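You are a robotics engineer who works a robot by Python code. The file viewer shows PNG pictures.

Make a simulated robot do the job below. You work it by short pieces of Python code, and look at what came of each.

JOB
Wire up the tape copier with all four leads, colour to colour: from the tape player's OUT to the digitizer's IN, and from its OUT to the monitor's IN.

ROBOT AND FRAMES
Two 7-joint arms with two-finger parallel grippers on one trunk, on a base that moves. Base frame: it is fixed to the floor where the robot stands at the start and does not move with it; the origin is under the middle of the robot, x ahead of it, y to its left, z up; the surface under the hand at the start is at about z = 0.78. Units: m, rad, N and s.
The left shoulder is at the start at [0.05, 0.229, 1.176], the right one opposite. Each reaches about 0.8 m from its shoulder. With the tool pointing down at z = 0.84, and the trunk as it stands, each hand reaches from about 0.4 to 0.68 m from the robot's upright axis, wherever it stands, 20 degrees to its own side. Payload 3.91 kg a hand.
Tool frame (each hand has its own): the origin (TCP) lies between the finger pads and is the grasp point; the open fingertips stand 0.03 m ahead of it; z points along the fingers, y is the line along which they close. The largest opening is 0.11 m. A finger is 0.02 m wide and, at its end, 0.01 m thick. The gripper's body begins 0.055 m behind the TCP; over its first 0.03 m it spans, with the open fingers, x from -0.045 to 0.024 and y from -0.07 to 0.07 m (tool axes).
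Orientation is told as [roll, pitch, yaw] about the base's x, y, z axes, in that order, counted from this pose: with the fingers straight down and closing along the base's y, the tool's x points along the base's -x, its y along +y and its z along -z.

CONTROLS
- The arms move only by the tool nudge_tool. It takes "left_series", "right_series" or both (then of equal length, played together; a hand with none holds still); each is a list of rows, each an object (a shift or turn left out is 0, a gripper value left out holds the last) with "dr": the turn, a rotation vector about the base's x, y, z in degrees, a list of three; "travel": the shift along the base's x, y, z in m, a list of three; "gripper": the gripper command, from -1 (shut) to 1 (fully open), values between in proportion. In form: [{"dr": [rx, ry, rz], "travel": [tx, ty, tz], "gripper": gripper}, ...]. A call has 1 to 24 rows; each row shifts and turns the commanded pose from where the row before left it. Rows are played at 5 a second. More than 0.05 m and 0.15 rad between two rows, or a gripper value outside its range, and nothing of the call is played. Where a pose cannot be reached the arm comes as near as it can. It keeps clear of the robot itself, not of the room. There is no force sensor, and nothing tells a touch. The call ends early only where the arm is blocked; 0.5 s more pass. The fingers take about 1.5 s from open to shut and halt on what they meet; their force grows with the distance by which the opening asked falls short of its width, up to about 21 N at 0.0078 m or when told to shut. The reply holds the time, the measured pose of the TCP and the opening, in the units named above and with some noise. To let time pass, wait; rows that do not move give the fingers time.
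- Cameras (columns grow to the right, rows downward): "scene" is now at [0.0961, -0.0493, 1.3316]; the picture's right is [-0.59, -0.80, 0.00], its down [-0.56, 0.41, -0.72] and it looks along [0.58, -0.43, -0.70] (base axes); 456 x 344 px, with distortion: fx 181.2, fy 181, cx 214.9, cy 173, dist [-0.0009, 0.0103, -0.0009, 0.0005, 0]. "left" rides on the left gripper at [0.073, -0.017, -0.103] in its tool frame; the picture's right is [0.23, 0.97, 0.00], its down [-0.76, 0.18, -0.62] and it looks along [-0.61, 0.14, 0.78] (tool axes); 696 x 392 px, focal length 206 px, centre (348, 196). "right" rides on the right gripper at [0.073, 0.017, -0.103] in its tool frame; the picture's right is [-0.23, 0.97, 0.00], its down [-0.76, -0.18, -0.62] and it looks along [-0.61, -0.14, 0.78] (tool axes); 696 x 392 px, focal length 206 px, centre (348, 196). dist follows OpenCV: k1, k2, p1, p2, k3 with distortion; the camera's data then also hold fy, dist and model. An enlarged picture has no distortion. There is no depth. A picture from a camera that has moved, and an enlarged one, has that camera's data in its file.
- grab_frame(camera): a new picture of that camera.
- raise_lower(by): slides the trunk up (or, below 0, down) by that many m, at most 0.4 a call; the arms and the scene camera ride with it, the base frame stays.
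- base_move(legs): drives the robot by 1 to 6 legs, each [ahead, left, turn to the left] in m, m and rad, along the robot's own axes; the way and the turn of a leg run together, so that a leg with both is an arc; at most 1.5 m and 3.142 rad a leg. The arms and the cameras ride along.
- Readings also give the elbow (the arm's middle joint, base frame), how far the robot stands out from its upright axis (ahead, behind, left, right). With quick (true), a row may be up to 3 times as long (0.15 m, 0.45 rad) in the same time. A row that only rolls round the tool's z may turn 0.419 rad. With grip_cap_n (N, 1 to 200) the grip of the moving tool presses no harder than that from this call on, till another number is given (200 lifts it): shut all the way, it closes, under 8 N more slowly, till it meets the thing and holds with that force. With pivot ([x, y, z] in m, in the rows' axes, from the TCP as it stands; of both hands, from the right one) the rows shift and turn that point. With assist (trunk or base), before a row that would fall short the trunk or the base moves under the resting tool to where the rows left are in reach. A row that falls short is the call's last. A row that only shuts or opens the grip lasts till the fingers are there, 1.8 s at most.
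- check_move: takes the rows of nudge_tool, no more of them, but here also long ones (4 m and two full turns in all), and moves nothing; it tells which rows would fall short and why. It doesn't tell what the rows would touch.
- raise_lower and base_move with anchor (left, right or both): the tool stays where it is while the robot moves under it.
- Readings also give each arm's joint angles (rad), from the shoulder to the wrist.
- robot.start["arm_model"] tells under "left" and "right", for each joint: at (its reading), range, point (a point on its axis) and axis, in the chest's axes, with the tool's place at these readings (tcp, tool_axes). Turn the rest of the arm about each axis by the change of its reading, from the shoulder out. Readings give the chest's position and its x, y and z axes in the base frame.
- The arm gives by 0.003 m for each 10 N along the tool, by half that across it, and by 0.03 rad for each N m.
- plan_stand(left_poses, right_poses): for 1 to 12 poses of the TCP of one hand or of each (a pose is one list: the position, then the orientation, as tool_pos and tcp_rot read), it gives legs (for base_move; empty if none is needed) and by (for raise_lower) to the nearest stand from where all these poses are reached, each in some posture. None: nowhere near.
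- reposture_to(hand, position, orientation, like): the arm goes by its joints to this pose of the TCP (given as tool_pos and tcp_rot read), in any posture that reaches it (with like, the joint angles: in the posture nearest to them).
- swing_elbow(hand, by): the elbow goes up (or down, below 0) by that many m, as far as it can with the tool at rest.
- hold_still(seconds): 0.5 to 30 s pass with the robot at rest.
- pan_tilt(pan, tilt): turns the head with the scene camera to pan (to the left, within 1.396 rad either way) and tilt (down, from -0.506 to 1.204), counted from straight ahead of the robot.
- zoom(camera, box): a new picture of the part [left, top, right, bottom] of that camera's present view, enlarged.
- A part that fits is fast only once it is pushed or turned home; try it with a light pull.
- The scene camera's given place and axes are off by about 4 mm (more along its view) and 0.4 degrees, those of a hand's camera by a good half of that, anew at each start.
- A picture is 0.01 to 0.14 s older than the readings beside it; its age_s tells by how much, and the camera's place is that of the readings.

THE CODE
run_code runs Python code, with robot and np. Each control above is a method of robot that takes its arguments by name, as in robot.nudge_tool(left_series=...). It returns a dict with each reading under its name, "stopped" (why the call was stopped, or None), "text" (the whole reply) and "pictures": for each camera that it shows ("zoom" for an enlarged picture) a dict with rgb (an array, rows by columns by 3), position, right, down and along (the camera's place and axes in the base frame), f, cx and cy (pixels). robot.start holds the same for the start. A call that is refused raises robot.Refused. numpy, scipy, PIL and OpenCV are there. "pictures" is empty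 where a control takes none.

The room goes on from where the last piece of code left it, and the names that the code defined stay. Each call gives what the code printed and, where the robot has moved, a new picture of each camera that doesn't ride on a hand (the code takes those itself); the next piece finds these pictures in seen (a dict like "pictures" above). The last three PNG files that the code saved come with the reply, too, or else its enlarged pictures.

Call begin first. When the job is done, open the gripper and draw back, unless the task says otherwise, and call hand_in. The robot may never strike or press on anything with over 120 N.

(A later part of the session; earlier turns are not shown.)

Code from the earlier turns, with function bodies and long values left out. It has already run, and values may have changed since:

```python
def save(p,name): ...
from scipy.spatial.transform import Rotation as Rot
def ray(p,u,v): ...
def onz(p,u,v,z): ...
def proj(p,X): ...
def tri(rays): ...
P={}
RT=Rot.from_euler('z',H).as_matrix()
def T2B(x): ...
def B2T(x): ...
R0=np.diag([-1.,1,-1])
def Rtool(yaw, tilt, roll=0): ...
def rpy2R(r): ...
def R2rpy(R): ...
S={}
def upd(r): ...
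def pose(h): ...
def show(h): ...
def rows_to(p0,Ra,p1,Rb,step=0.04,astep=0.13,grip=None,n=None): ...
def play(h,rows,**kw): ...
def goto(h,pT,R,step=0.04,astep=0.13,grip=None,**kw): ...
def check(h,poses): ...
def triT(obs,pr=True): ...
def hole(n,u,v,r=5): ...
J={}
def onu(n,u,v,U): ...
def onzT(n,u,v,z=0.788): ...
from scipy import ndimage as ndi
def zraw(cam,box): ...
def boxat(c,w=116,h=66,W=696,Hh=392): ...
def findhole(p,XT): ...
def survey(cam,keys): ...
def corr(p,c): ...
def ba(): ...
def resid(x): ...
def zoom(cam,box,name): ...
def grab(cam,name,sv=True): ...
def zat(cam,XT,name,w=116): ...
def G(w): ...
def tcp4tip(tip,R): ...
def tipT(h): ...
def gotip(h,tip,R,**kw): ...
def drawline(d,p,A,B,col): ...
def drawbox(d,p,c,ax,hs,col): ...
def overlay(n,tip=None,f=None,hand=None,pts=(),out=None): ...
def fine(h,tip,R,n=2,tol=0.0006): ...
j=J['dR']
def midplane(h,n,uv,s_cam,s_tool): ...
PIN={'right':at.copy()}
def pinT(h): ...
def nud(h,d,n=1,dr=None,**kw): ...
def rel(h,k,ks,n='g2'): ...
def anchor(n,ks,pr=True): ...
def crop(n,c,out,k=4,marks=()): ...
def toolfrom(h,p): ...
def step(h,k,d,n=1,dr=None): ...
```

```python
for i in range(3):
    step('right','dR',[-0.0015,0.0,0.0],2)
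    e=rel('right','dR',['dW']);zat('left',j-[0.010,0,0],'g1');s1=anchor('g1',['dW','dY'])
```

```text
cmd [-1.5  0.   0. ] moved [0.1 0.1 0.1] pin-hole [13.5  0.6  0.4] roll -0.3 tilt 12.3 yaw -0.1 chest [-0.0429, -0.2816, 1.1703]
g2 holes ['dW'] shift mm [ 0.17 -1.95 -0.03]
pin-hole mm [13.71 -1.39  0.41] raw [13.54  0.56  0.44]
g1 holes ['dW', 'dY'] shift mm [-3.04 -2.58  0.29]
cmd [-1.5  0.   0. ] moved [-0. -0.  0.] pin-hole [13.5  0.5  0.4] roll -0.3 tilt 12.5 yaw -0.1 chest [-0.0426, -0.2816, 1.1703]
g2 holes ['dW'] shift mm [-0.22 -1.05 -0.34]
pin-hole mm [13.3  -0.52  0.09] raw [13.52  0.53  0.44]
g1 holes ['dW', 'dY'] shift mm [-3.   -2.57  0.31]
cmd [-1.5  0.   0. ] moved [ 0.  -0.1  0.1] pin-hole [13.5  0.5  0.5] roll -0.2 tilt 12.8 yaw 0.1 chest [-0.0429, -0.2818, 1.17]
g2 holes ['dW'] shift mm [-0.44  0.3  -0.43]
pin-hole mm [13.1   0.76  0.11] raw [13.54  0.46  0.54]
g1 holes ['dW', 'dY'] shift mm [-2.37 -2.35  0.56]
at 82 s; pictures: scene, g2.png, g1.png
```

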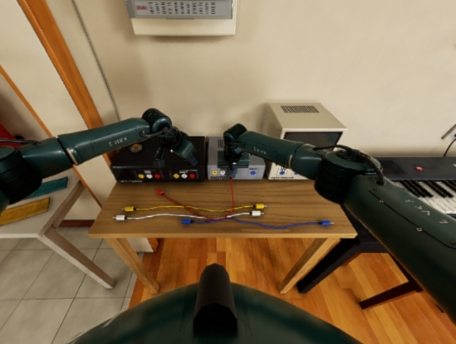

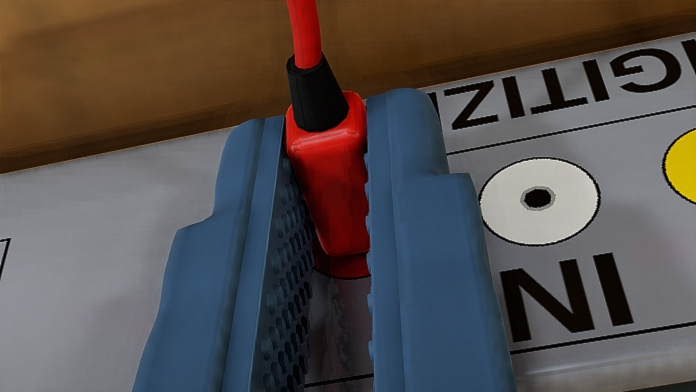

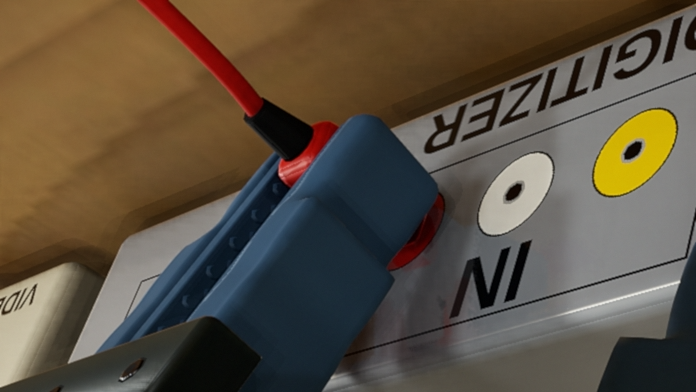

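```python
step('right','dR',[-0.0015,0.0,0.0],2)
step('right','dR',[0.0012,0.0,0.0],2)
play('right',[dict(gripper=G(0.021))]);upd(robot.hold_still(seconds=0.5));show('right');print((pinT('right')-J['dR'])*1000)
nud('right',[-0.005,0,0.03],3)
nud('right',[-0.03,-0.0,0.03],2)
zat('left',j-[0.015,0,0],'g1');zat('right',j-[0.015,0,0],'g2');anchor('g2',['dW']);anchor('g1',['dW','dY'])
```

```text
cmd [-1.5  0.   0. ] moved [ 0.1  0.1 -0. ] pin-hole [13.6  0.5  0.5] roll -0.2 tilt 12.9 yaw 0.2 chest [-0.0427, -0.2818, 1.17]
cmd [1.2 0.  0. ] moved [-0.1 -0.1  0. ] pin-hole [13.5  0.4  0.5] roll -0.3 tilt 12.8 yaw -0.1 chest [-0.043, -0.2819, 1.17]
right T pos [ 0.6613 -0.345   0.8507] roll -0.3 tilt 12.7 yaw 0.5 w 0.021 j [1.332, 0.091, -1.576, 0.777, -1.876, 1.216, -2.405] stopped None
[12.0016  4.2673  1.0723]
g2 holes ['dW'] shift mm [-0.51  0.05 -0.44]
g1 holes ['dW', 'dY'] shift mm [-2.36 -2.42  0.62]
at 87 s; pictures: scene, g1.png, g2.png
```

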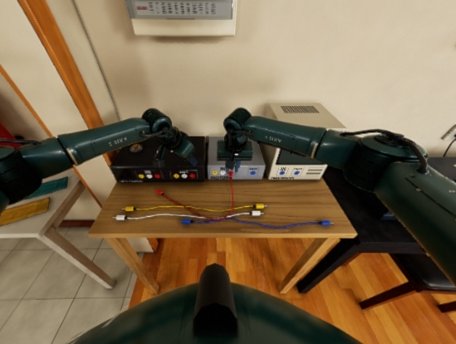

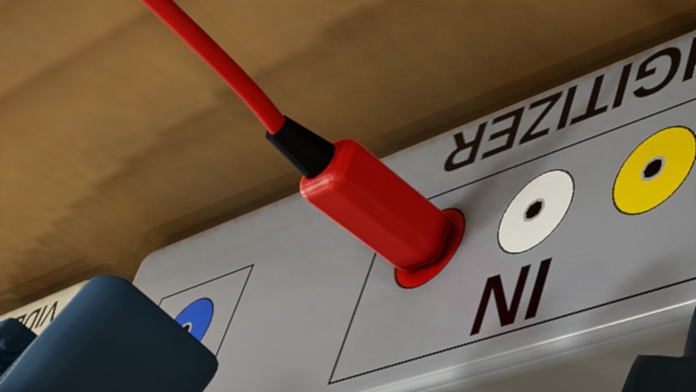

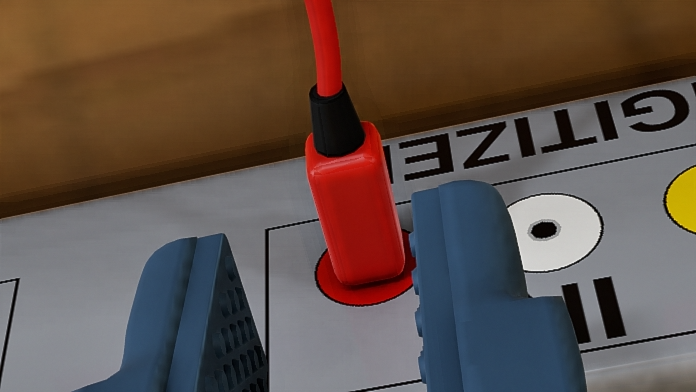

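```python
gotip('right',[0.62,-0.40,0.93],Rtool(25,25))
gotip('left',[0.58,-0.10,0.93],Rtool(0,15))
R=Rtool(70,12)
check('left',[(tcp4tip([0.58,-0.08,0.92],R),R),(tcp4tip([0.61,-0.07,0.782],R),R),(tcp4tip([0.60,-0.19,0.84],Rtool(0,12)),Rtool(0,12)),(tcp4tip([0.655,-0.19,0.82],Rtool(0,12)),Rtool(0,12))])
gotip('left',[0.59,-0.08,0.90],R,grip=G(0.028))
gotip('left',[0.605,-0.07,0.83],R)
grab('left','g0');zat('left',[0.612,-0.068,0.785],'g1');zat('right',[0.612,-0.068,0.80],'g2')
```

```text
right T pos [ 0.6068 -0.404   0.9585] roll -0.1 tilt 25.3 yaw 24.8 w 0.021 j [1.457, 0.611, -1.534, 1.573, -1.902, 1.164, -2.559] stopped None
left T pos [ 0.5724 -0.0993  0.9599] roll 0.1 tilt 15.2 yaw 0.1 w 0.03 j [1.471, 0.696, -1.52, 1.637, -1.864, 1.408, -2.185] stopped None
every row is in reach
left T pos [ 0.586  -0.0877  0.9263] roll -0.1 tilt 11.8 yaw 70.1 w 0.0282 j [1.407, 0.522, -1.494, 1.351, -1.892, 1.628, -1.096] stopped None
left T pos [ 0.6018 -0.0739  0.8605] roll -0.1 tilt 11.7 yaw 69.9 w 0.0282 j [1.312, 0.478, -1.534, 1.192, -1.946, 1.489, -1.175] stopped None
at 93 s; pictures: scene, g0.png, g1.png, g2.png
```

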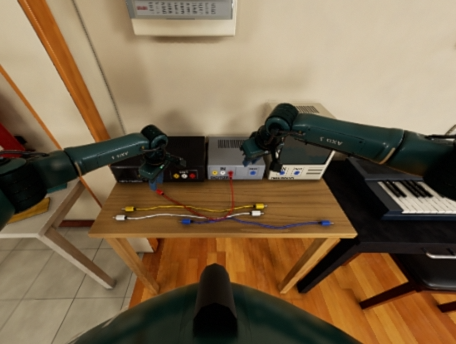

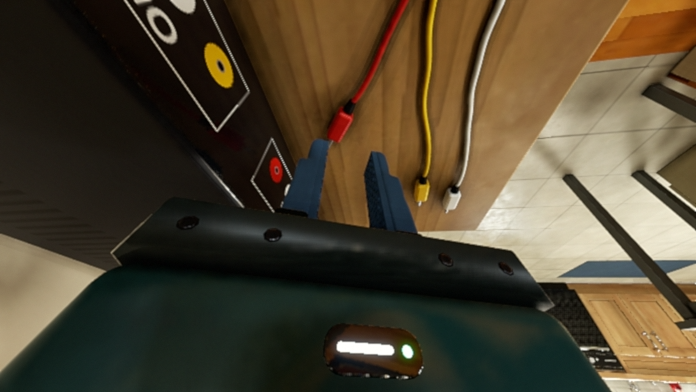

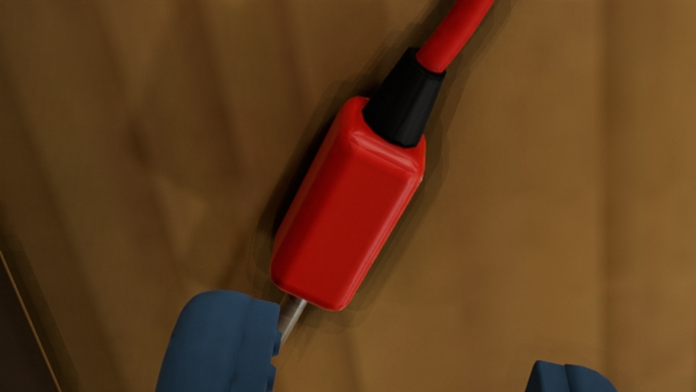

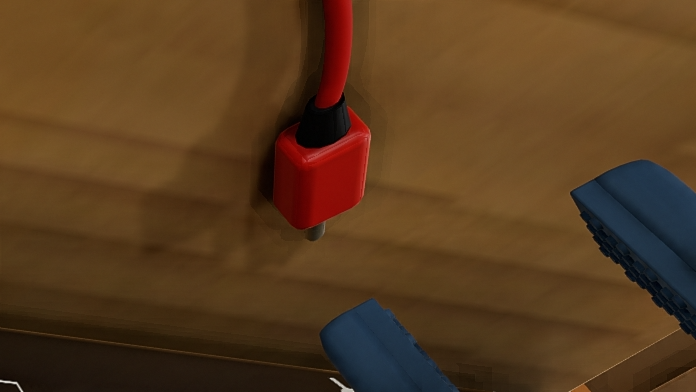

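```python
def plugpose(n,tipuv,rearuv,z=0.785):
    tp=onzT(n,*tipuv,z);re_=onzT(n,*rearuv,z);L=np.linalg.norm(tp-re_);f=(tp-re_)/L
    yaw=np.degrees(np.arctan2(f[1],f[0]));mid=(tp+re_)/2;tp=mid+0.0258*f
    print('tip',tp,'len %.4f yaw %.1f'%(L,yaw));return tp,f,yaw
def rest(): upd(robot.hold_still(seconds=0.5))
def hover(h,tp,f,yaw,tilt=12,w=0.026,z=0.797,back=0.029,roll=0):
    c=tp-back*f;R=Rtool(yaw,tilt,roll)
    gotip(h,[c[0],c[1],z+0.015],R,grip=G(w),step=0.02)
    gotip(h,[c[0],c[1],z],R,step=0.008);rest();print('tip',tipT(h),'target',c)
    zoom(h,[280,110,420,189],'h1');overlay('h1',tp,f,h);return c,R
tp,f,yaw=plugpose('g1',(273,345),(430,62))
overlay('g1',tp,f,'left')
c,R=hover('left',tp,f,yaw,roll=-1)
grab('left','g0')
```

```text
tip [ 0.6283 -0.0436  0.785 ] len 0.0520 yaw 54.8
left T pos [ 0.6101 -0.0729  0.8413] roll -0.8 tilt 12.2 yaw 54.8 w 0.0265 j [1.29, 0.49, -1.566, 1.194, -1.976, 1.377, -1.424] stopped None
left T pos [ 0.6062 -0.07    0.8268] roll -0.8 tilt 12.3 yaw 54.8 w 0.0265 j [1.267, 0.49, -1.574, 1.189, -1.988, 1.351, -1.415] stopped None
tip [ 0.6102 -0.0651  0.7975] target [ 0.6116 -0.0673  0.785 ]
at 96 s; pictures: scene, h1.png, h1_o.png, g0.png
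```

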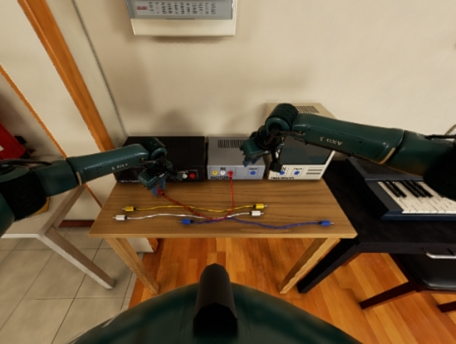

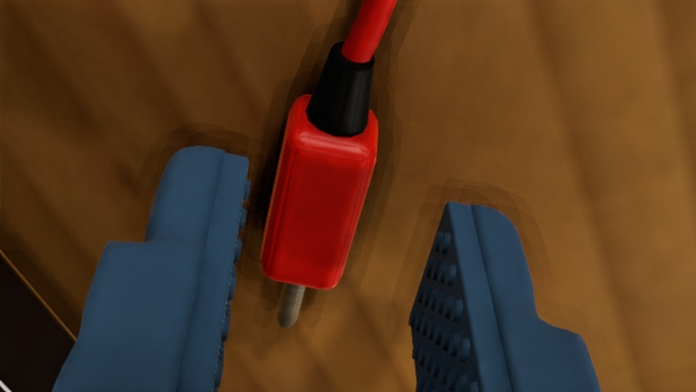

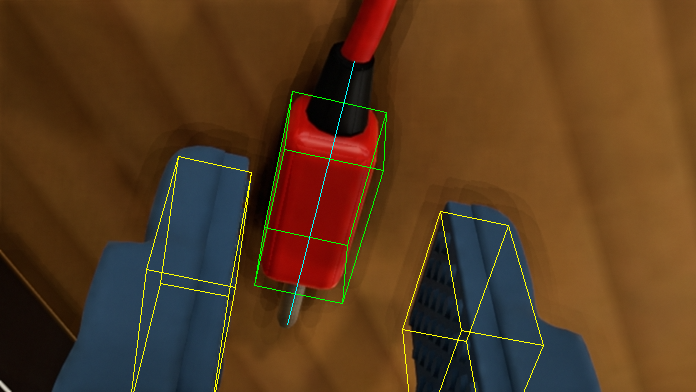

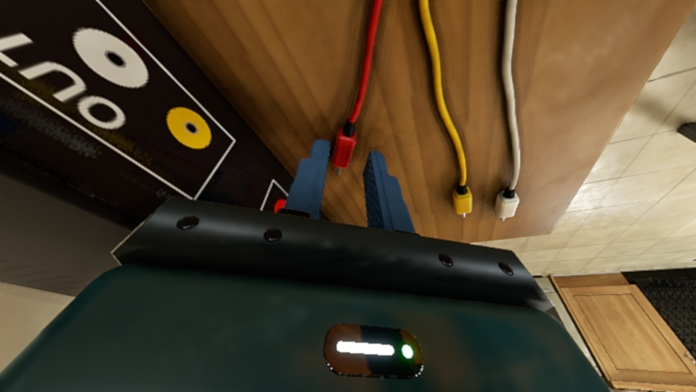

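```python
def grasp(h,c,R,z=0.7825):
    gotip(h,[c[0],c[1],z+0.008],R,step=0.01,astep=0.05);rest()
    gotip(h,[c[0],c[1],z],R,step=0.005);rest();print('tip',tipT(h),'target',c)
    e=np.array([c[0],c[1],z])-tipT(h)
    if np.linalg.norm(e)>0.002: nud(h,e*0.8,2);rest();print('tip',tipT(h))
    play(h,[dict(gripper=-1)]);rest();show(h);print('tip',tipT(h))
    nud(h,[0,0,0.04],4)
    zoom(h,[280,125,420,204],'h1')
R=Rtool(yaw,17,-3)
grasp('left',c,R)
gotip('left',[0.59,-0.10,0.85],Rtool(40,17),step=0.02)
gotip('left',[0.61,-0.19,0.84],Rtool(0,17),step=0.02)
Rv=Rtool(38,28)
check('right',[(tcp4tip([0.645,-0.34,0.905],Rv),Rv)])
zoom('scene',[100,150,340,250],'g1')
```

```text
left T pos [ 0.6054 -0.0754  0.8183] roll -3.3 tilt 16.8 yaw 54.5 w 0.0265 j [1.257, 0.499, -1.609, 1.255, -2.089, 1.312, -1.33] stopped None
left T pos [ 0.6074 -0.0731  0.8117] roll -2.8 tilt 17.1 yaw 55.3 w 0.0266 j [1.248, 0.487, -1.614, 1.229, -2.096, 1.309, -1.323] stopped None
tip [ 0.6136 -0.0666  0.7831] target [ 0.6116 -0.0673  0.785 ]
tip [ 0.6112 -0.0664  0.7838]
left T pos [ 0.6049 -0.0746  0.8108] roll -2.9 tilt 17.2 yaw 55.2 w 0.0121 j [1.248, 0.492, -1.618, 1.244, -2.1, 1.312, -1.312] stopped None
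tip [ 0.6112 -0.0682  0.7822]
left T pos [ 0.581  -0.1061  0.8799] roll 0.0 tilt 16.8 yaw 39.6 w 0.012 j [1.363, 0.536, -1.606, 1.468, -2.032, 1.44, -1.457] stopped None
left T pos [ 0.6039 -0.1893  0.8666] roll -0.2 tilt 17.0 yaw 0.5 w 0.0121 j [1.36, 0.386, -1.637, 1.351, -1.993, 1.23, -2.082] stopped None
every row is in reach
at 105 s; pictures: scene, h1.png, g1.png
```

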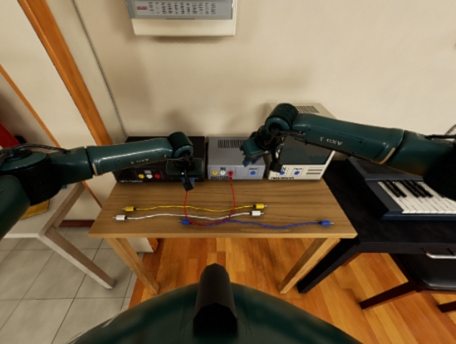

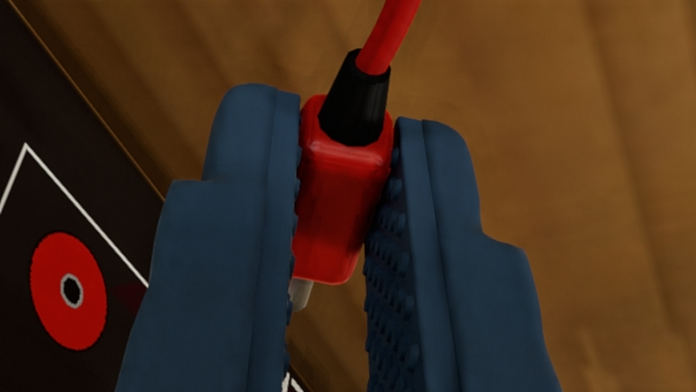

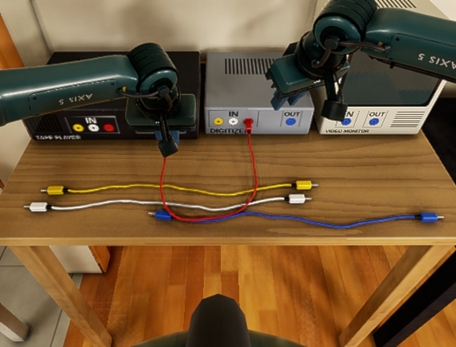

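```python
gotip('right',[0.645,-0.345,0.905],Rv)
def pre(h,k,tilt,ks,gap=0.010):
    o='left' if h=='right' else 'right';j=J[k];R=Rtool(0,tilt)
    gotip(h,[j[0]-0.0285-gap-0.01,j[1],j[2]-0.001],R,step=0.015)
    gotip(h,[j[0]-0.0285-gap,j[1],j[2]-0.0025],R,step=0.005);rest()
    zat(o,j-[0.018,0,0],'g1');zat(h,j-[0.018,0,0],'g2',140)
pre('left','pR',17,['pW','pY'])
```

```text
right T pos [ 0.6324 -0.3546  0.9307] roll 0.3 tilt 27.8 yaw 38.6 w 0.021 j [1.396, 0.464, -1.527, 1.363, -1.836, 1.03, -2.876] stopped None
left T pos [ 0.6083 -0.1937  0.8509] roll -0.1 tilt 16.9 yaw -0.1 w 0.0121 j [1.335, 0.354, -1.646, 1.29, -2.002, 1.197, -2.105] stopped None
left T pos [ 0.6173 -0.1939  0.8509] roll -0.1 tilt 16.9 yaw -0.1 w 0.012 j [1.335, 0.332, -1.641, 1.234, -1.988, 1.189, -2.142] stopped None
at 109 s; pictures: scene, g1.png, g2.png
```

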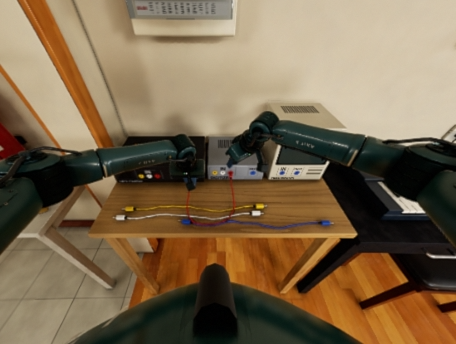

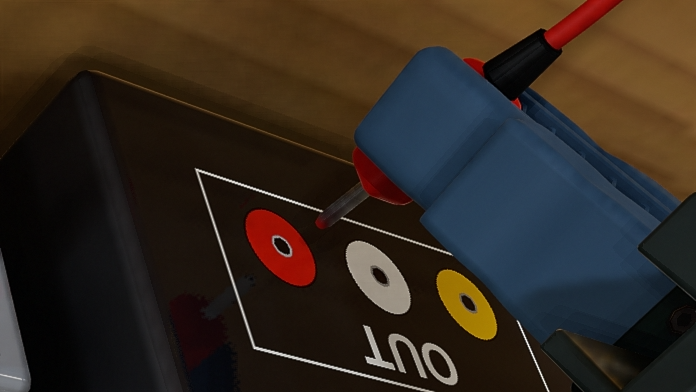

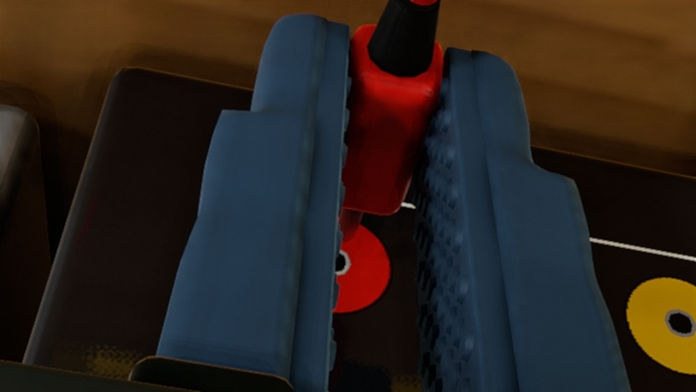

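```python
def measure(h,k,ks_side,ks_own,tipuv,rearuv,owntip=None):
    s1=anchor('g1',ks_side);s2=anchor('g2',ks_own)
    q,R=toolfrom(h,P['g2']);q0,R0_=pose(h)
    print('pic-vs-reading mm',np.round(B2T(q-q0)*1000,2),'deg',np.round(np.degrees(Rot.from_matrix(R@R0_.T).as_rotvec()),2))
    q=q+s2
    def mp(uv):
        o,d=ray(P['g1'],*uv);o=o+s1;t=((q-o)@R[:,1])/(d@R[:,1]);return o+t*d
    a=mp(tipuv);b=mp(rearuv)
    PIN[h]=R.T@(a-q);a=B2T(a);b=B2T(b)
    pitch=np.degrees(np.arctan2(a[2]-b[2],a[0]-b[0]))
    print('pin in tool',PIN[h],'pin-hole mm',np.round((a-J[k])*1000,2),'len %.4f pitch %.1f'%(np.linalg.norm(a-b),pitch),'raw',np.round((pinT(h)-J[k])*1000,2))
    if owntip is not None:
        o1,d1=ray(P['g1'],*tipuv);o2,d2=ray(P['g2'],*owntip);X,e=tri([(o1+s1,d1),(o2+s2,d2)]);print('tri',(B2T(X)-J[k])*1000,e)
    overlay('g2',a-B2T(s2),a-b,None,[J[k]-B2T(s2)]);overlay('g1',a-B2T(s1),a-b,None,[J[k]-B2T(s1)])
    return a-J[k],pitch
e,pitch=measure('left','pR',['pR','pW','pY'],['pY'],(317,227),(552,41),(344,238))
```

```text
g1 holes ['pW'] shift mm [0.14 0.54 0.95]
g2 holes [] shift mm [0. 0. 0.]
pic-vs-reading mm [ 0.68  0.1  -1.04] deg [-0.06  0.13  0.11]
pin in tool [-0.0297 -0.      0.034 ] pin-hole mm [-8.74 -0.1   1.91] len 0.0523 pitch 0.0 raw [-9.37 -0.24  3.02]
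tri [-8.4984  0.5417  1.1289] [0.00031000669611867885, 0.0003100066961183594]
at 109 s; pictures: g2_o.png, g1_o.png
```

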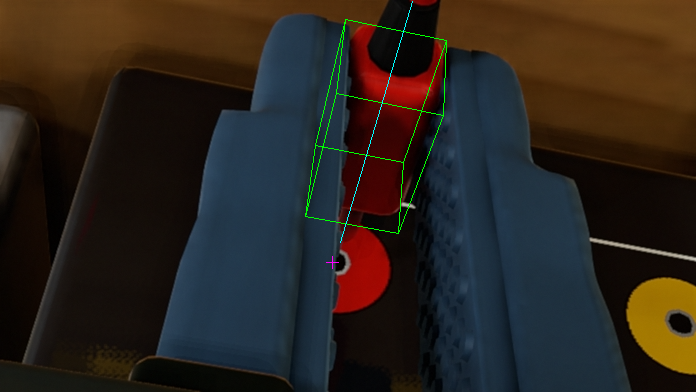

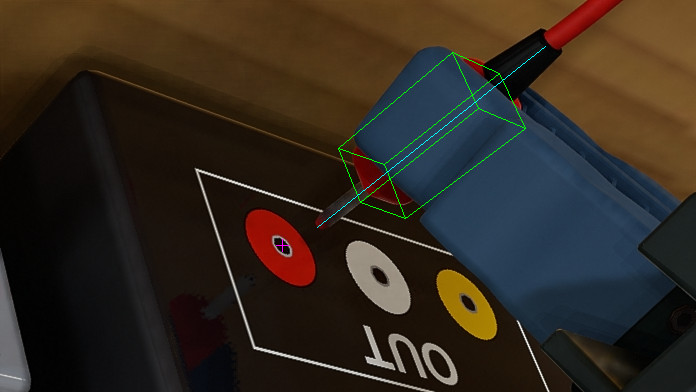

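```python
def anchor(n,ks,pr=True):
    """ks: list of keys, or (key,u,v) for hand-picked holes"""
    p=P[n];A=np.eye(3)*0.15;b=np.zeros(3);cnt=[]
    for k in ks:
        if isinstance(k,tuple): k,uv=k[0],k[1:]
        else:
            f=findhole(p,J[k])
            if f is None or not(14<f[0][0]<682 and 14<f[0][1]<378) or not 0.0011<f[1]<0.003: continue
            uv=f[0]
        o,d=ray(p,*uv);M=np.eye(3)-np.outer(d,d);A+=M;b+=M@(T2B(J[k])-o);cnt.append((k,np.round(uv).tolist()))
    s=np.linalg.solve(A,b)
    if len(cnt): s=s*(1+0.15/len(cnt))
    if pr: print(n,'holes',cnt,'shift mm',np.round(B2T(s)*1000,2))
    return s
def look(h,k,ks_side,ks_own,crops=True):
    o='left' if h=='right' else 'right';j=J[k]
    zat(o,j-[0.012,0,0],'g1');zat(h,j-[0.008,0,0],'g2',200)
    s1=anchor('g1',ks_side);s2=anchor('g2',ks_own)
    q,R=toolfrom(h,P['g2']);e=B2T(q+s2+R@PIN[h])-j;print('pin-hole by own camera mm',np.round(e*1000,2))
    if crops:
        zat(h,j-[0.012,0,0],'g3')
        for n,s,out,kk in(('g1',s1,'c1',3),('g3',s2,'c2',2)):
            j0=j-B2T(s)
            crop(n,proj(P[n],T2B(j0-[0.010,0,0])),out,kk,[(j0,j0-[0.06,0,0],(0,255,0))])
    return e
nud('left',[0.006,0,-0.0015],3);rest()
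e=look('left','pR',['pR','pW','pY'],['pY'])
```

```text
g1 holes [('pR', [305.0, 227.0])] shift mm [0.03 0.75 1.02]
g2 holes [('pY', [595.0, 261.0])] shift mm [ 0.2  -0.14  0.17]
pin-hole by own camera mm [-3.89 -0.3   1.37]
c1 origin 226 133 k 3
c2 origin 175 107 k 2
at 111 s; pictures: scene, g3.png, c1.png, c2.png
```

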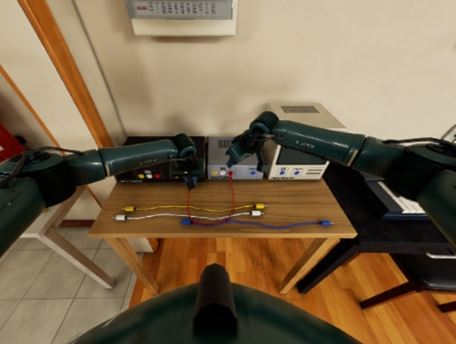

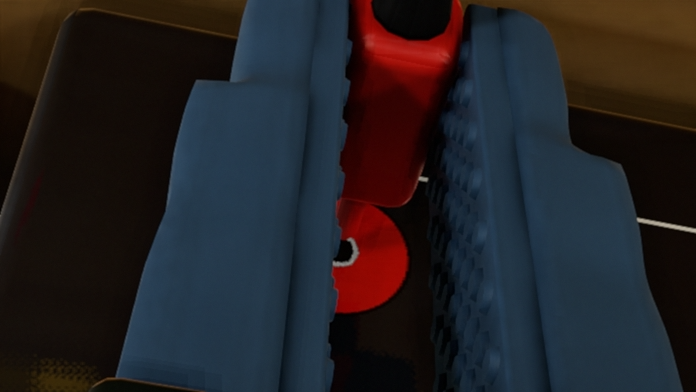

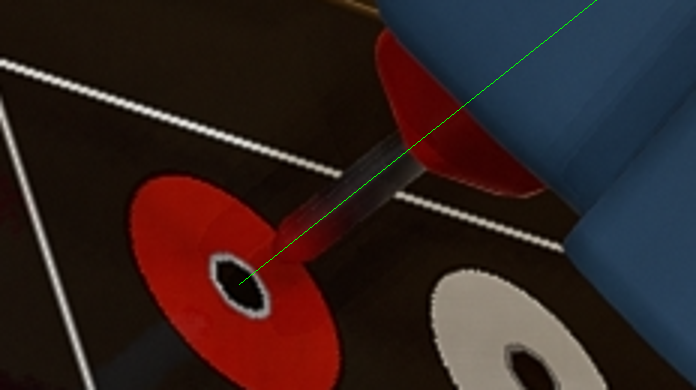

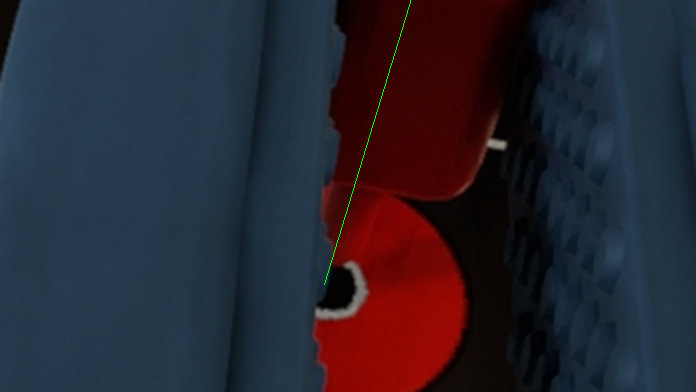

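```python
nud('left',[0.001,0,-0.0005],1);nud('left',[0.007,0,0],4);rest()
e=look('left','pR',['pW','pY'],['pY'])
```

```text
g1 holes [] shift mm [0. 0. 0.]
g2 holes [('pY', [599.0, 263.0])] shift mm [0.15 0.62 0.68]
pin-hole by own camera mm [ 3.99 -0.2   1.01]
c1 origin 228 137 k 3
c2 origin 168 107 k 2
at 113 s; pictures: scene, g3.png, c1.png, c2.png
```

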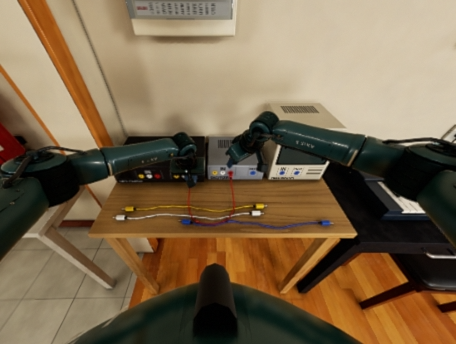

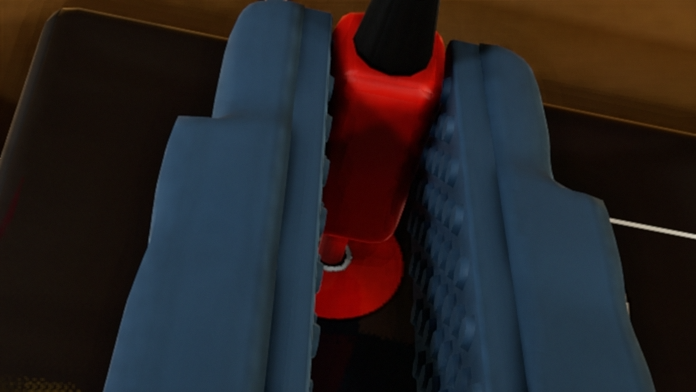

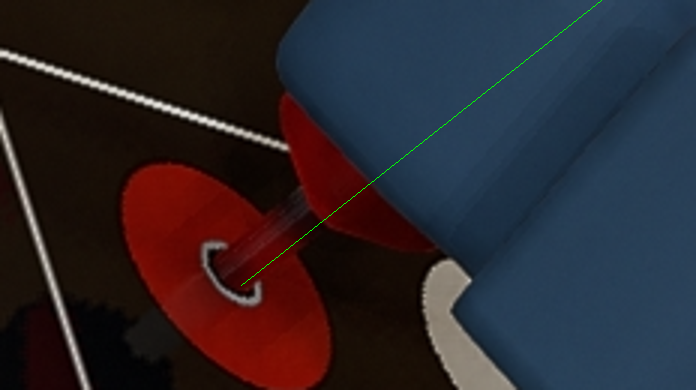

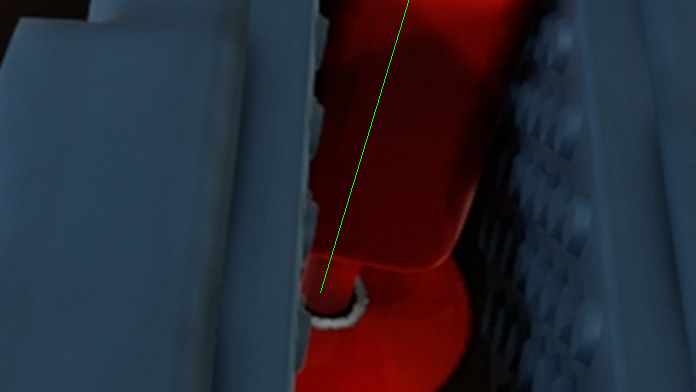

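```python
def depth(h,k,ks):
    zat(h,J[k]-[0.008,0,0],'g2',200);s2=anchor('g2',ks,False)
    q,R=toolfrom(h,P['g2']);e=B2T(q+s2+R@PIN[h])-J[k]
    # alternative: trust height, get depth from the picture
    d=B2T(P['g2']['position'])-J[k];d/=np.linalg.norm(d);e2=e-d*(e[2]/d[2])
    print('depth: anchored',np.round(e*1000,1),'at level %.1f'%(e2[0]*1000),'raw',np.round((pinT(h)-J[k])*1000,1));return e
for d,n in((0.009,5),(0.002,2),(0.002,2)):
    nud('left',[d,0,0],n);rest();depth('left','pR',['pY'])
zat('left',J['pR']-[0.012,0,0],'g3');zat('right',J['pR']-[0.012,0,0],'g1')
```

```text
depth: anchored [ 9.8 -0.3  1. ] at level 11.1 raw [10.  -0.8  1.2]
depth: anchored [12.6 -0.6  1.6] at level 14.5 raw [14.3 -1.   1.9]
depth: anchored [13.6 -0.5  1.5] at level 15.3 raw [14.4 -0.5  2. ]
at 117 s; pictures: scene, g2.png, g3.png, g1.png
```

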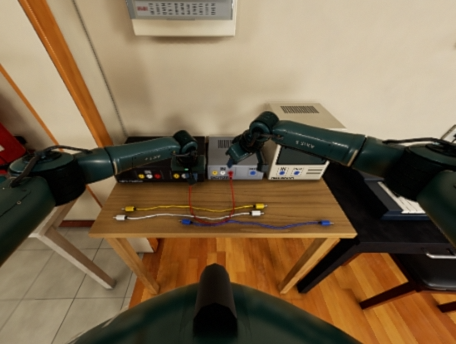

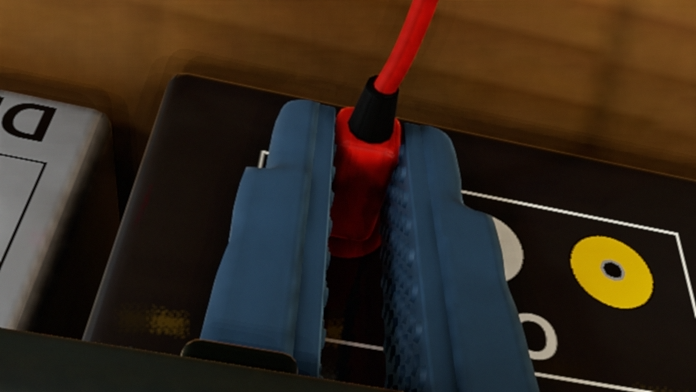

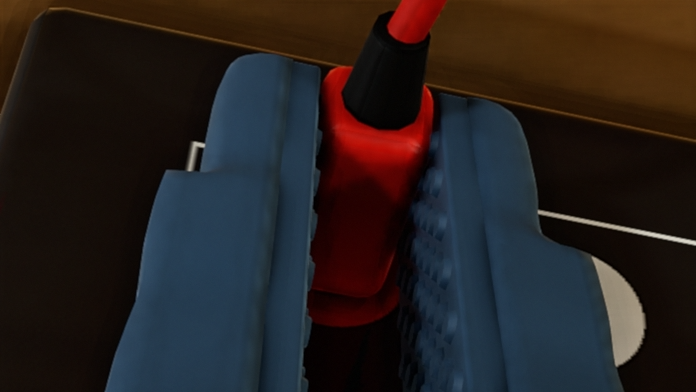

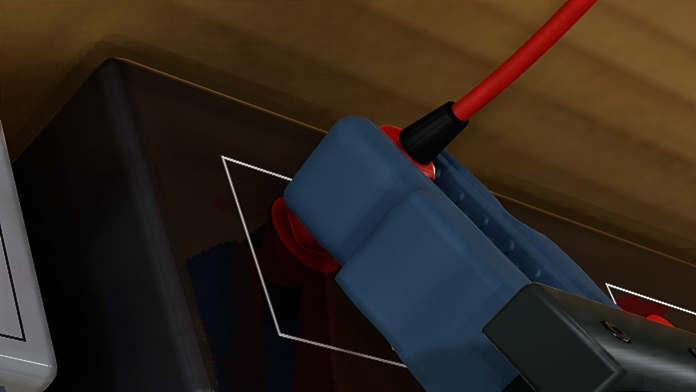

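```python
def finish(h,k,ks,unload=0.003):
    nud(h,[-unload,0,0],2);rest();depth(h,k,ks)
    nud(h,[-0.0015,0,0],2);rest();depth(h,k,ks)
    nud(h,[0.0015,0,0],2)
    play(h,[dict(gripper=G(0.0195))]);rest();print('released',np.round((pinT(h)-J[k])*1000,1),S[h+'_width'])
    nud(h,[-0.004,0,0.03],3);nud(h,[-0.03,0,0.03],2)
    o='left' if h=='right' else 'right'
    zat(o,J[k]-[0.015,0,0],'g1');zat(h,J[k]-[0.015,0,0],'g2')
finish('left','pR',['pY'])
zoom('scene',[100,150,340,250],'g3')
```

```text
depth: anchored [13.8 -0.3  1.2] at level 15.3 raw [14.3 -0.4  2. ]
depth: anchored [13.8 -0.3  1.2] at level 15.2 raw [14.3 -0.3  2.1]
released [15.3 -1.1  0.3] 0.0188
at 122 s; pictures: scene, g1.png, g2.png, g3.png
```

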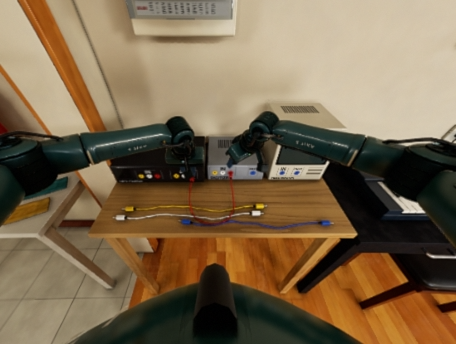

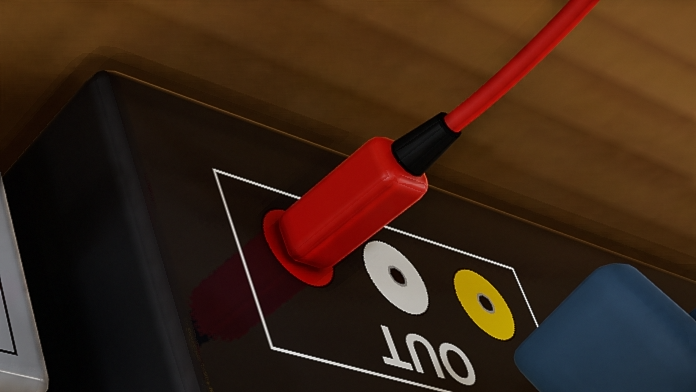

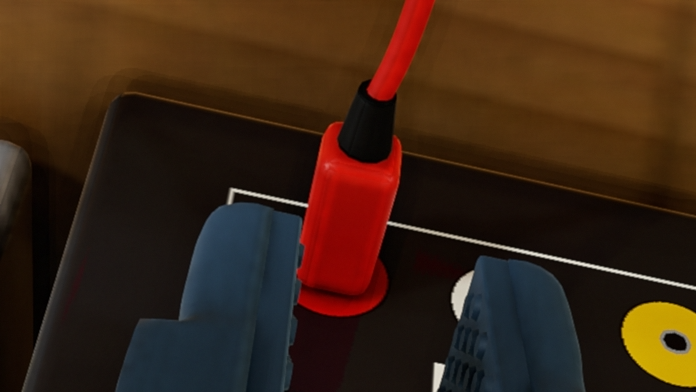

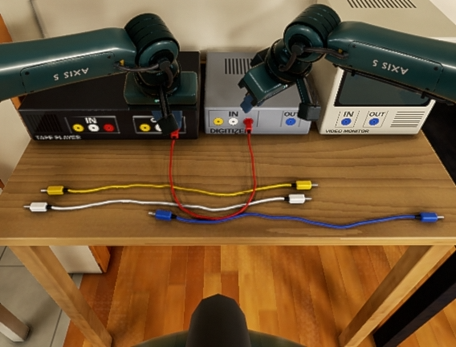

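```python
gotip('left',[0.58,-0.08,0.93],Rtool(-20,22))
gotip('right',[0.57,-0.42,0.92],Rtool(-20,15))
R=Rtool(-90,12)
gotip('right',[0.545,-0.45,0.89],R,grip=G(0.028))
gotip('right',[0.545,-0.455,0.83],R);rest()
grab('right','g0');zat('right',[0.535,-0.44,0.785],'g1',150)
```

```text
left T pos [ 0.5713 -0.0755  0.9588] roll 0.3 tilt 22.0 yaw -20.3 w 0.0188 j [1.484, 0.853, -1.566, 1.735, -1.845, 1.196, -2.569] stopped None
right T pos [ 0.565  -0.418   0.9498] roll 0.1 tilt 14.8 yaw -20.1 w 0.021 j [1.464, 0.539, -1.539, 1.6, -1.92, 1.51, -1.717] stopped None
right T pos [ 0.5441 -0.4444  0.9195] roll -0.3 tilt 12.1 yaw -90.0 w 0.0279 j [1.342, 0.485, -1.445, 1.461, -1.892, 1.742, -0.616] stopped None
right T pos [ 0.5449 -0.4489  0.8598] roll 0.2 tilt 11.7 yaw -90.0 w 0.0279 j [1.251, 0.478, -1.494, 1.405, -1.962, 1.62, -0.635] stopped None
at 130 s; pictures: scene, g0.png, g1.png
```

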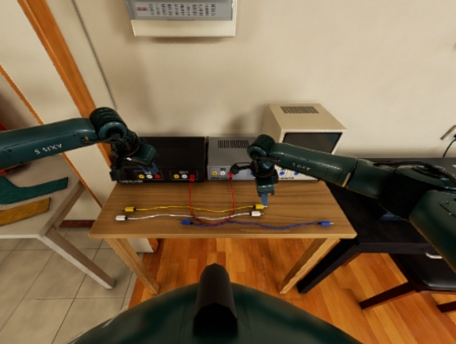

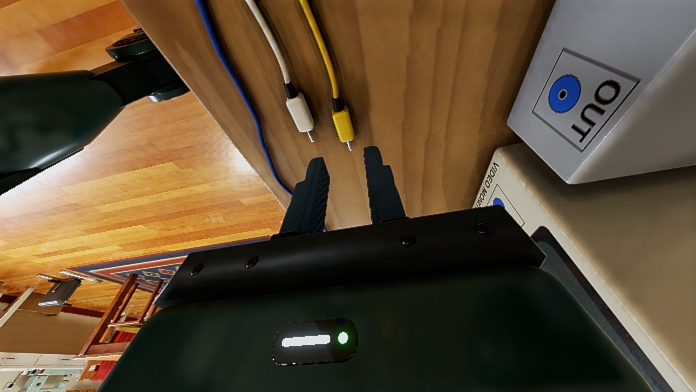

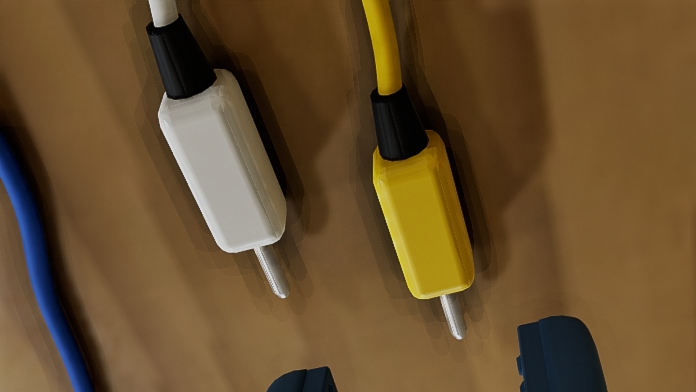

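```python
plugpose('g1',(284,297),(165,21))
tp,f,yaw=plugpose('g1',(460,338),(389,91))
c,R=hover('right',tp,f,yaw,w=0.022,tilt=13)
```

```text
tip [ 0.5161 -0.4565  0.785 ] len 0.0522 yaw -89.9
tip [ 0.5473 -0.4752  0.785 ] len 0.0521 yaw -89.2
right T pos [ 0.547  -0.439   0.8411] roll 0.1 tilt 13.1 yaw -89.5 w 0.0221 j [1.232, 0.429, -1.518, 1.353, -1.99, 1.6, -0.634] stopped None
right T pos [ 0.546  -0.4393  0.8272] roll -0.4 tilt 13.1 yaw -88.9 w 0.0221 j [1.213, 0.417, -1.531, 1.319, -1.998, 1.574, -0.653] stopped None
tip [ 0.5461 -0.446   0.7984] target [ 0.5469 -0.4462  0.785 ]
at 132 s; pictures: scene, h1.png, h1_o.png
```

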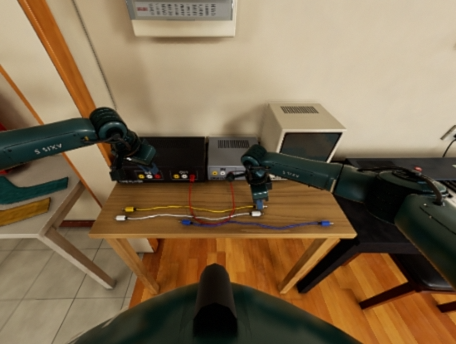

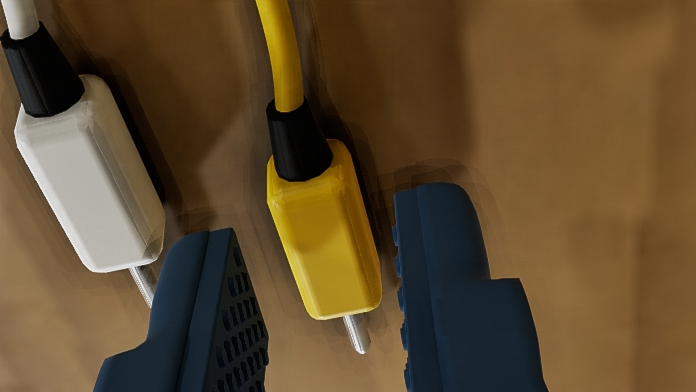

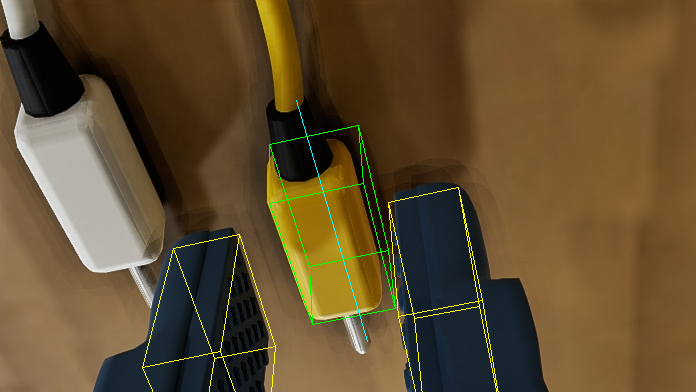

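```python
def grasp2(h,dz,dxy=(0,0)):
    nud(h,[dxy[0],dxy[1],dz],3);rest();print('tip',tipT(h))
    play(h,[dict(gripper=-1)]);rest();show(h);print('tip',tipT(h))
    nud(h,[0,0,0.04],4)
    zoom(h,[280,125,420,204],'h1')
grasp2('right',-0.0155,(0,-0.0005))
gotip('right',[0.51,-0.42,0.89],Rtool(-92,13),step=0.02)
zoom('scene',[100,150,340,250],'g1')
gotip('right',[0.42,-0.39,0.92],Rtool(-100,13),step=0.015)
grab('right','g0')
```

```text
tip [ 0.5472 -0.4466  0.7825]
right T pos [ 0.5464 -0.4396  0.8109] roll -0.2 tilt 13.2 yaw -88.9 w 0.0121 j [1.192, 0.407, -1.541, 1.293, -2.016, 1.543, -0.658] stopped None
tip [ 0.5464 -0.4465  0.7817]
right T pos [ 0.5096 -0.4142  0.9187] roll 0.0 tilt 13.2 yaw -91.8 w 0.0121 j [1.34, 0.459, -1.477, 1.583, -1.874, 1.773, -0.436] stopped None
right T pos [ 0.4216 -0.3796  0.9485] roll 0.3 tilt 13.2 yaw -100.3 w 0.0121 j [1.496, 0.461, -1.606, 1.888, -1.651, 1.758, 0.038] stopped None
at 139 s; pictures: scene, h1.png, g1.png, g0.png
```

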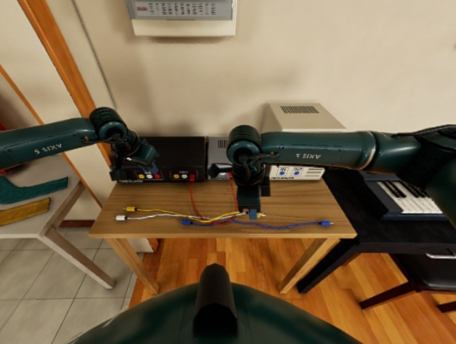

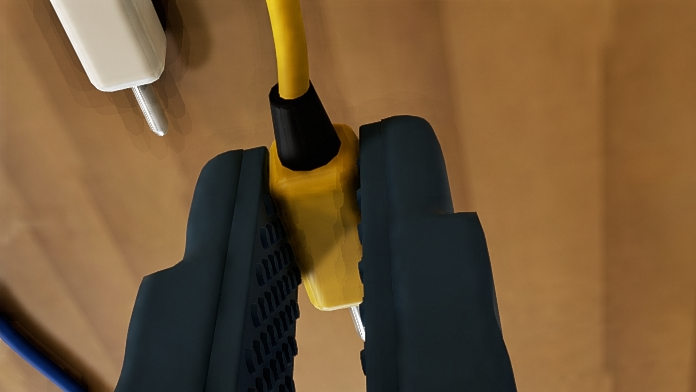

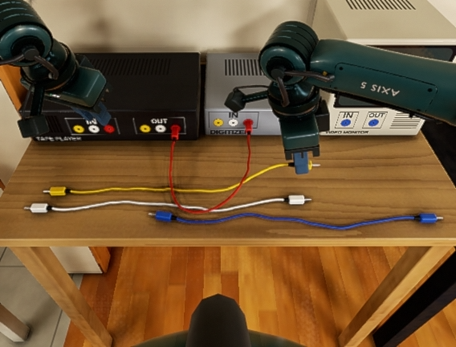

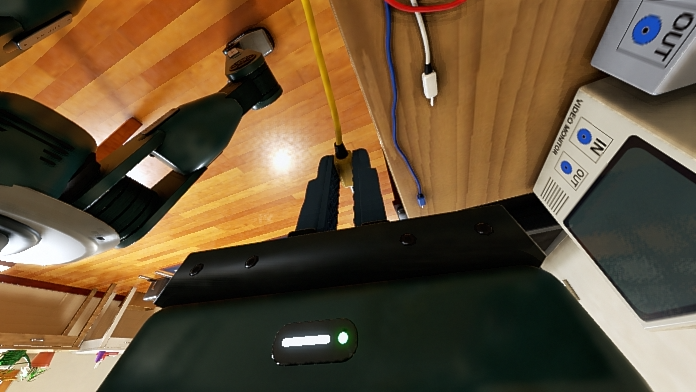

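```python
zoom('scene',[140,170,290,240],'g1');grab('left','g0');zat('left',[0.49,-0.24,0.80],'g2',260)
```

```text
at 139 s; pictures: g1.png, g0.png, g2.png
```

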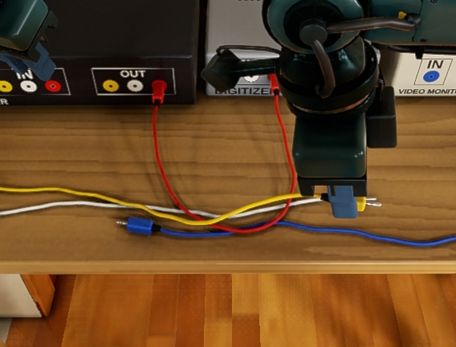

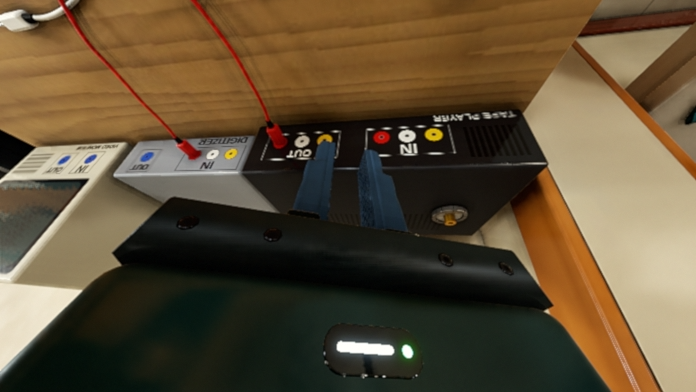

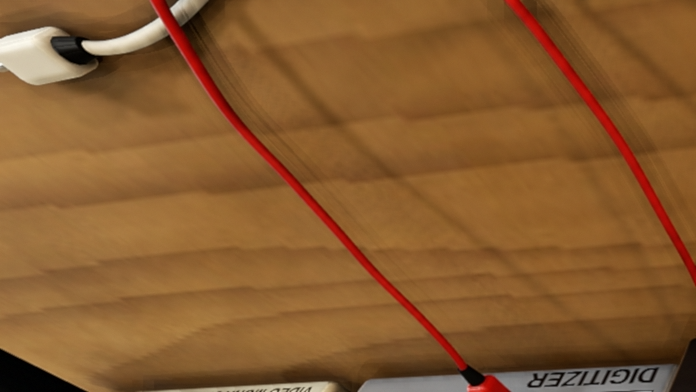

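```python
gotip('right',[0.52,-0.36,0.92],Rtool(-65,13),step=0.02)
gotip('right',[0.61,-0.29,0.86],Rtool(0,13),step=0.02)
gotip('left',[0.635,-0.13,0.905],Rtool(-34,28),grip=G(0.03))
pre('right','dY',13,None)
zoom('scene',[100,150,340,250],'g3')
```

```text
right T pos [ 0.5165 -0.3563  0.9486] roll -0.2 tilt 12.9 yaw -64.6 w 0.0121 j [1.534, 0.325, -1.639, 1.548, -1.761, 1.651, -0.787] stopped None
right T pos [ 0.6033 -0.2888  0.8889] roll 0.1 tilt 13.3 yaw -0.1 w 0.0121 j [1.447, 0.124, -1.702, 1.131, -1.829, 1.271, -2.068] stopped None
left T pos [ 0.6205 -0.1232  0.9293] roll 0.1 tilt 28.0 yaw -33.9 w 0.0302 j [1.403, 0.695, -1.552, 1.506, -1.819, 1.0, -2.876] stopped None
right T pos [ 0.6288 -0.2851  0.8548] roll 0.0 tilt 12.7 yaw -0.1 w 0.0121 j [1.375, 0.016, -1.707, 0.873, -1.817, 1.203, -2.208] stopped None
right T pos [ 0.6372 -0.2858  0.8491] roll 0.1 tilt 12.8 yaw -0.1 w 0.0121 j [1.363, -0.021, -1.702, 0.78, -1.806, 1.187, -2.264] stopped None
at 147 s; pictures: scene, g1.png, g2.png, g3.png
```

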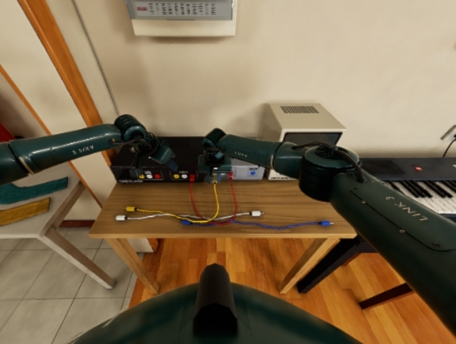

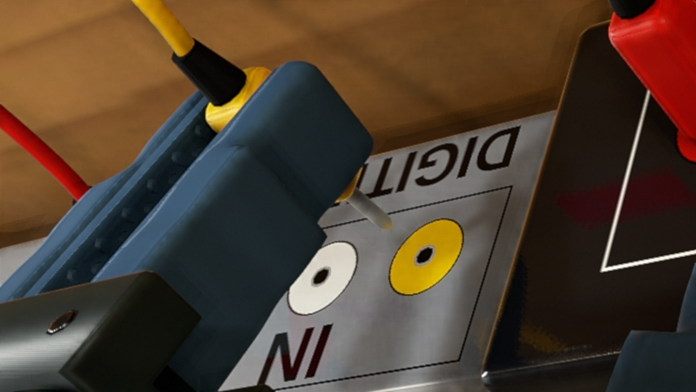

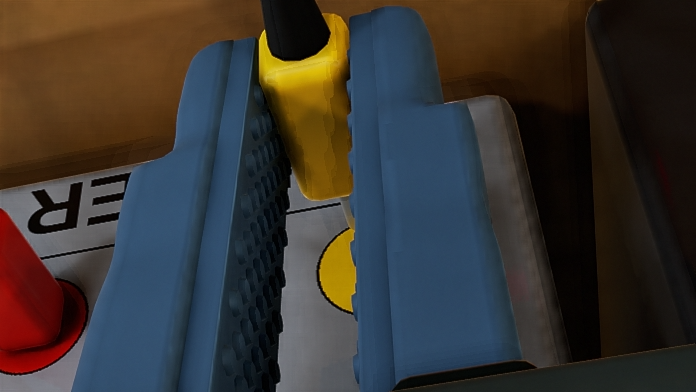

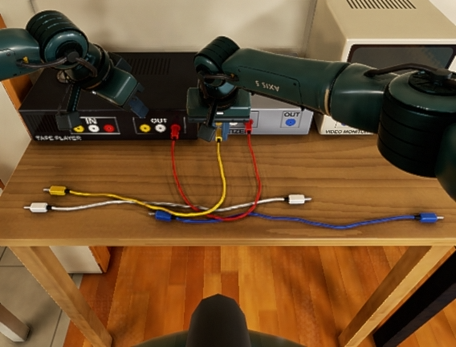

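```python
def rad(n,k,uv,s):
    o,d=ray(P[n],*uv);o=B2T(o+s);d=B2T(d);X=o+d*(J[k][0]-o[0])/d[0];return np.linalg.norm(X-J[k])
s1=anchor('g1',['dY','dW']);print([round(rad('g1','dY',uv,s1),4) for uv in[(463,235),(389,280),(446,218),(407,295)]])
def discfit(n,k,Rd=0.0112,pr=True):
    """fit the dark rim of jack k's disc; returns the camera shift (base frame)"""
    p=P[n];a=np.asarray(p['rgb']).astype(float);g=ndi.gaussian_filter(a.max(2),0.7)
    th=np.linspace(0,2*np.pi,120,endpoint=False);dirs=np.stack([0*th,np.cos(th),np.sin(th)],1)
    def pr_(X):
        d=X@RT.T-p['position'];z=d@p['along'];return [p['cy']+p['f']*(d@p['down'])/z,p['cx']+p['f']*(d@p['right'])/z]
    def smp(c,r): return ndi.map_coordinates(g,pr_(c+dirs*r),order=1,mode='nearest')
    best=None
    for dv in np.arange(-0.003,0.00301,0.0001):
        for dz in np.arange(-0.003,0.00301,0.0002):
            c=J[k]+[0,dv,dz];sc=np.clip(smp(c,Rd-0.0006)-smp(c,Rd),0,60).sum()
            if best is None or sc>best[0]: best=(sc,dv,dz)
    s=-np.array([0,best[1],best[2]]);d=J[k]-B2T(p['position']);d/=np.linalg.norm(d);s=s-d*(s@d)
    if pr: print(n,k,'disc score %.0f'%best[0],'shift mm',np.round(s*1000,2))
    return T2B(s),best[0]
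for Rd in(0.0106,0.0108,0.011,0.0112,0.0114,0.0116): discfit('g1','dY',Rd)
```

```text
g1 holes [('dY', [424.0, 255.0]), ('dW', [320.0, 276.0])] shift mm [-1.99 -1.45  0.01]
[np.float64(0.0108), np.float64(0.0101), np.float64(0.0102), np.float64(0.0109)]
g1 dY disc score 1320 shift mm [-1.75 -0.7  -0.81]
g1 dY disc score 1433 shift mm [-1.69 -0.77 -0.66]
g1 dY disc score 1630 shift mm [-1.75 -0.7  -0.81]
g1 dY disc score 1914 shift mm [-1.75 -0.7  -0.81]
g1 dY disc score 2124 shift mm [-1.75 -0.7  -0.81]
g1 dY disc score 2053 shift mm [-1.86 -0.56 -1.1 ]
at 147 s; pictures: none, as the robot has not moved
```

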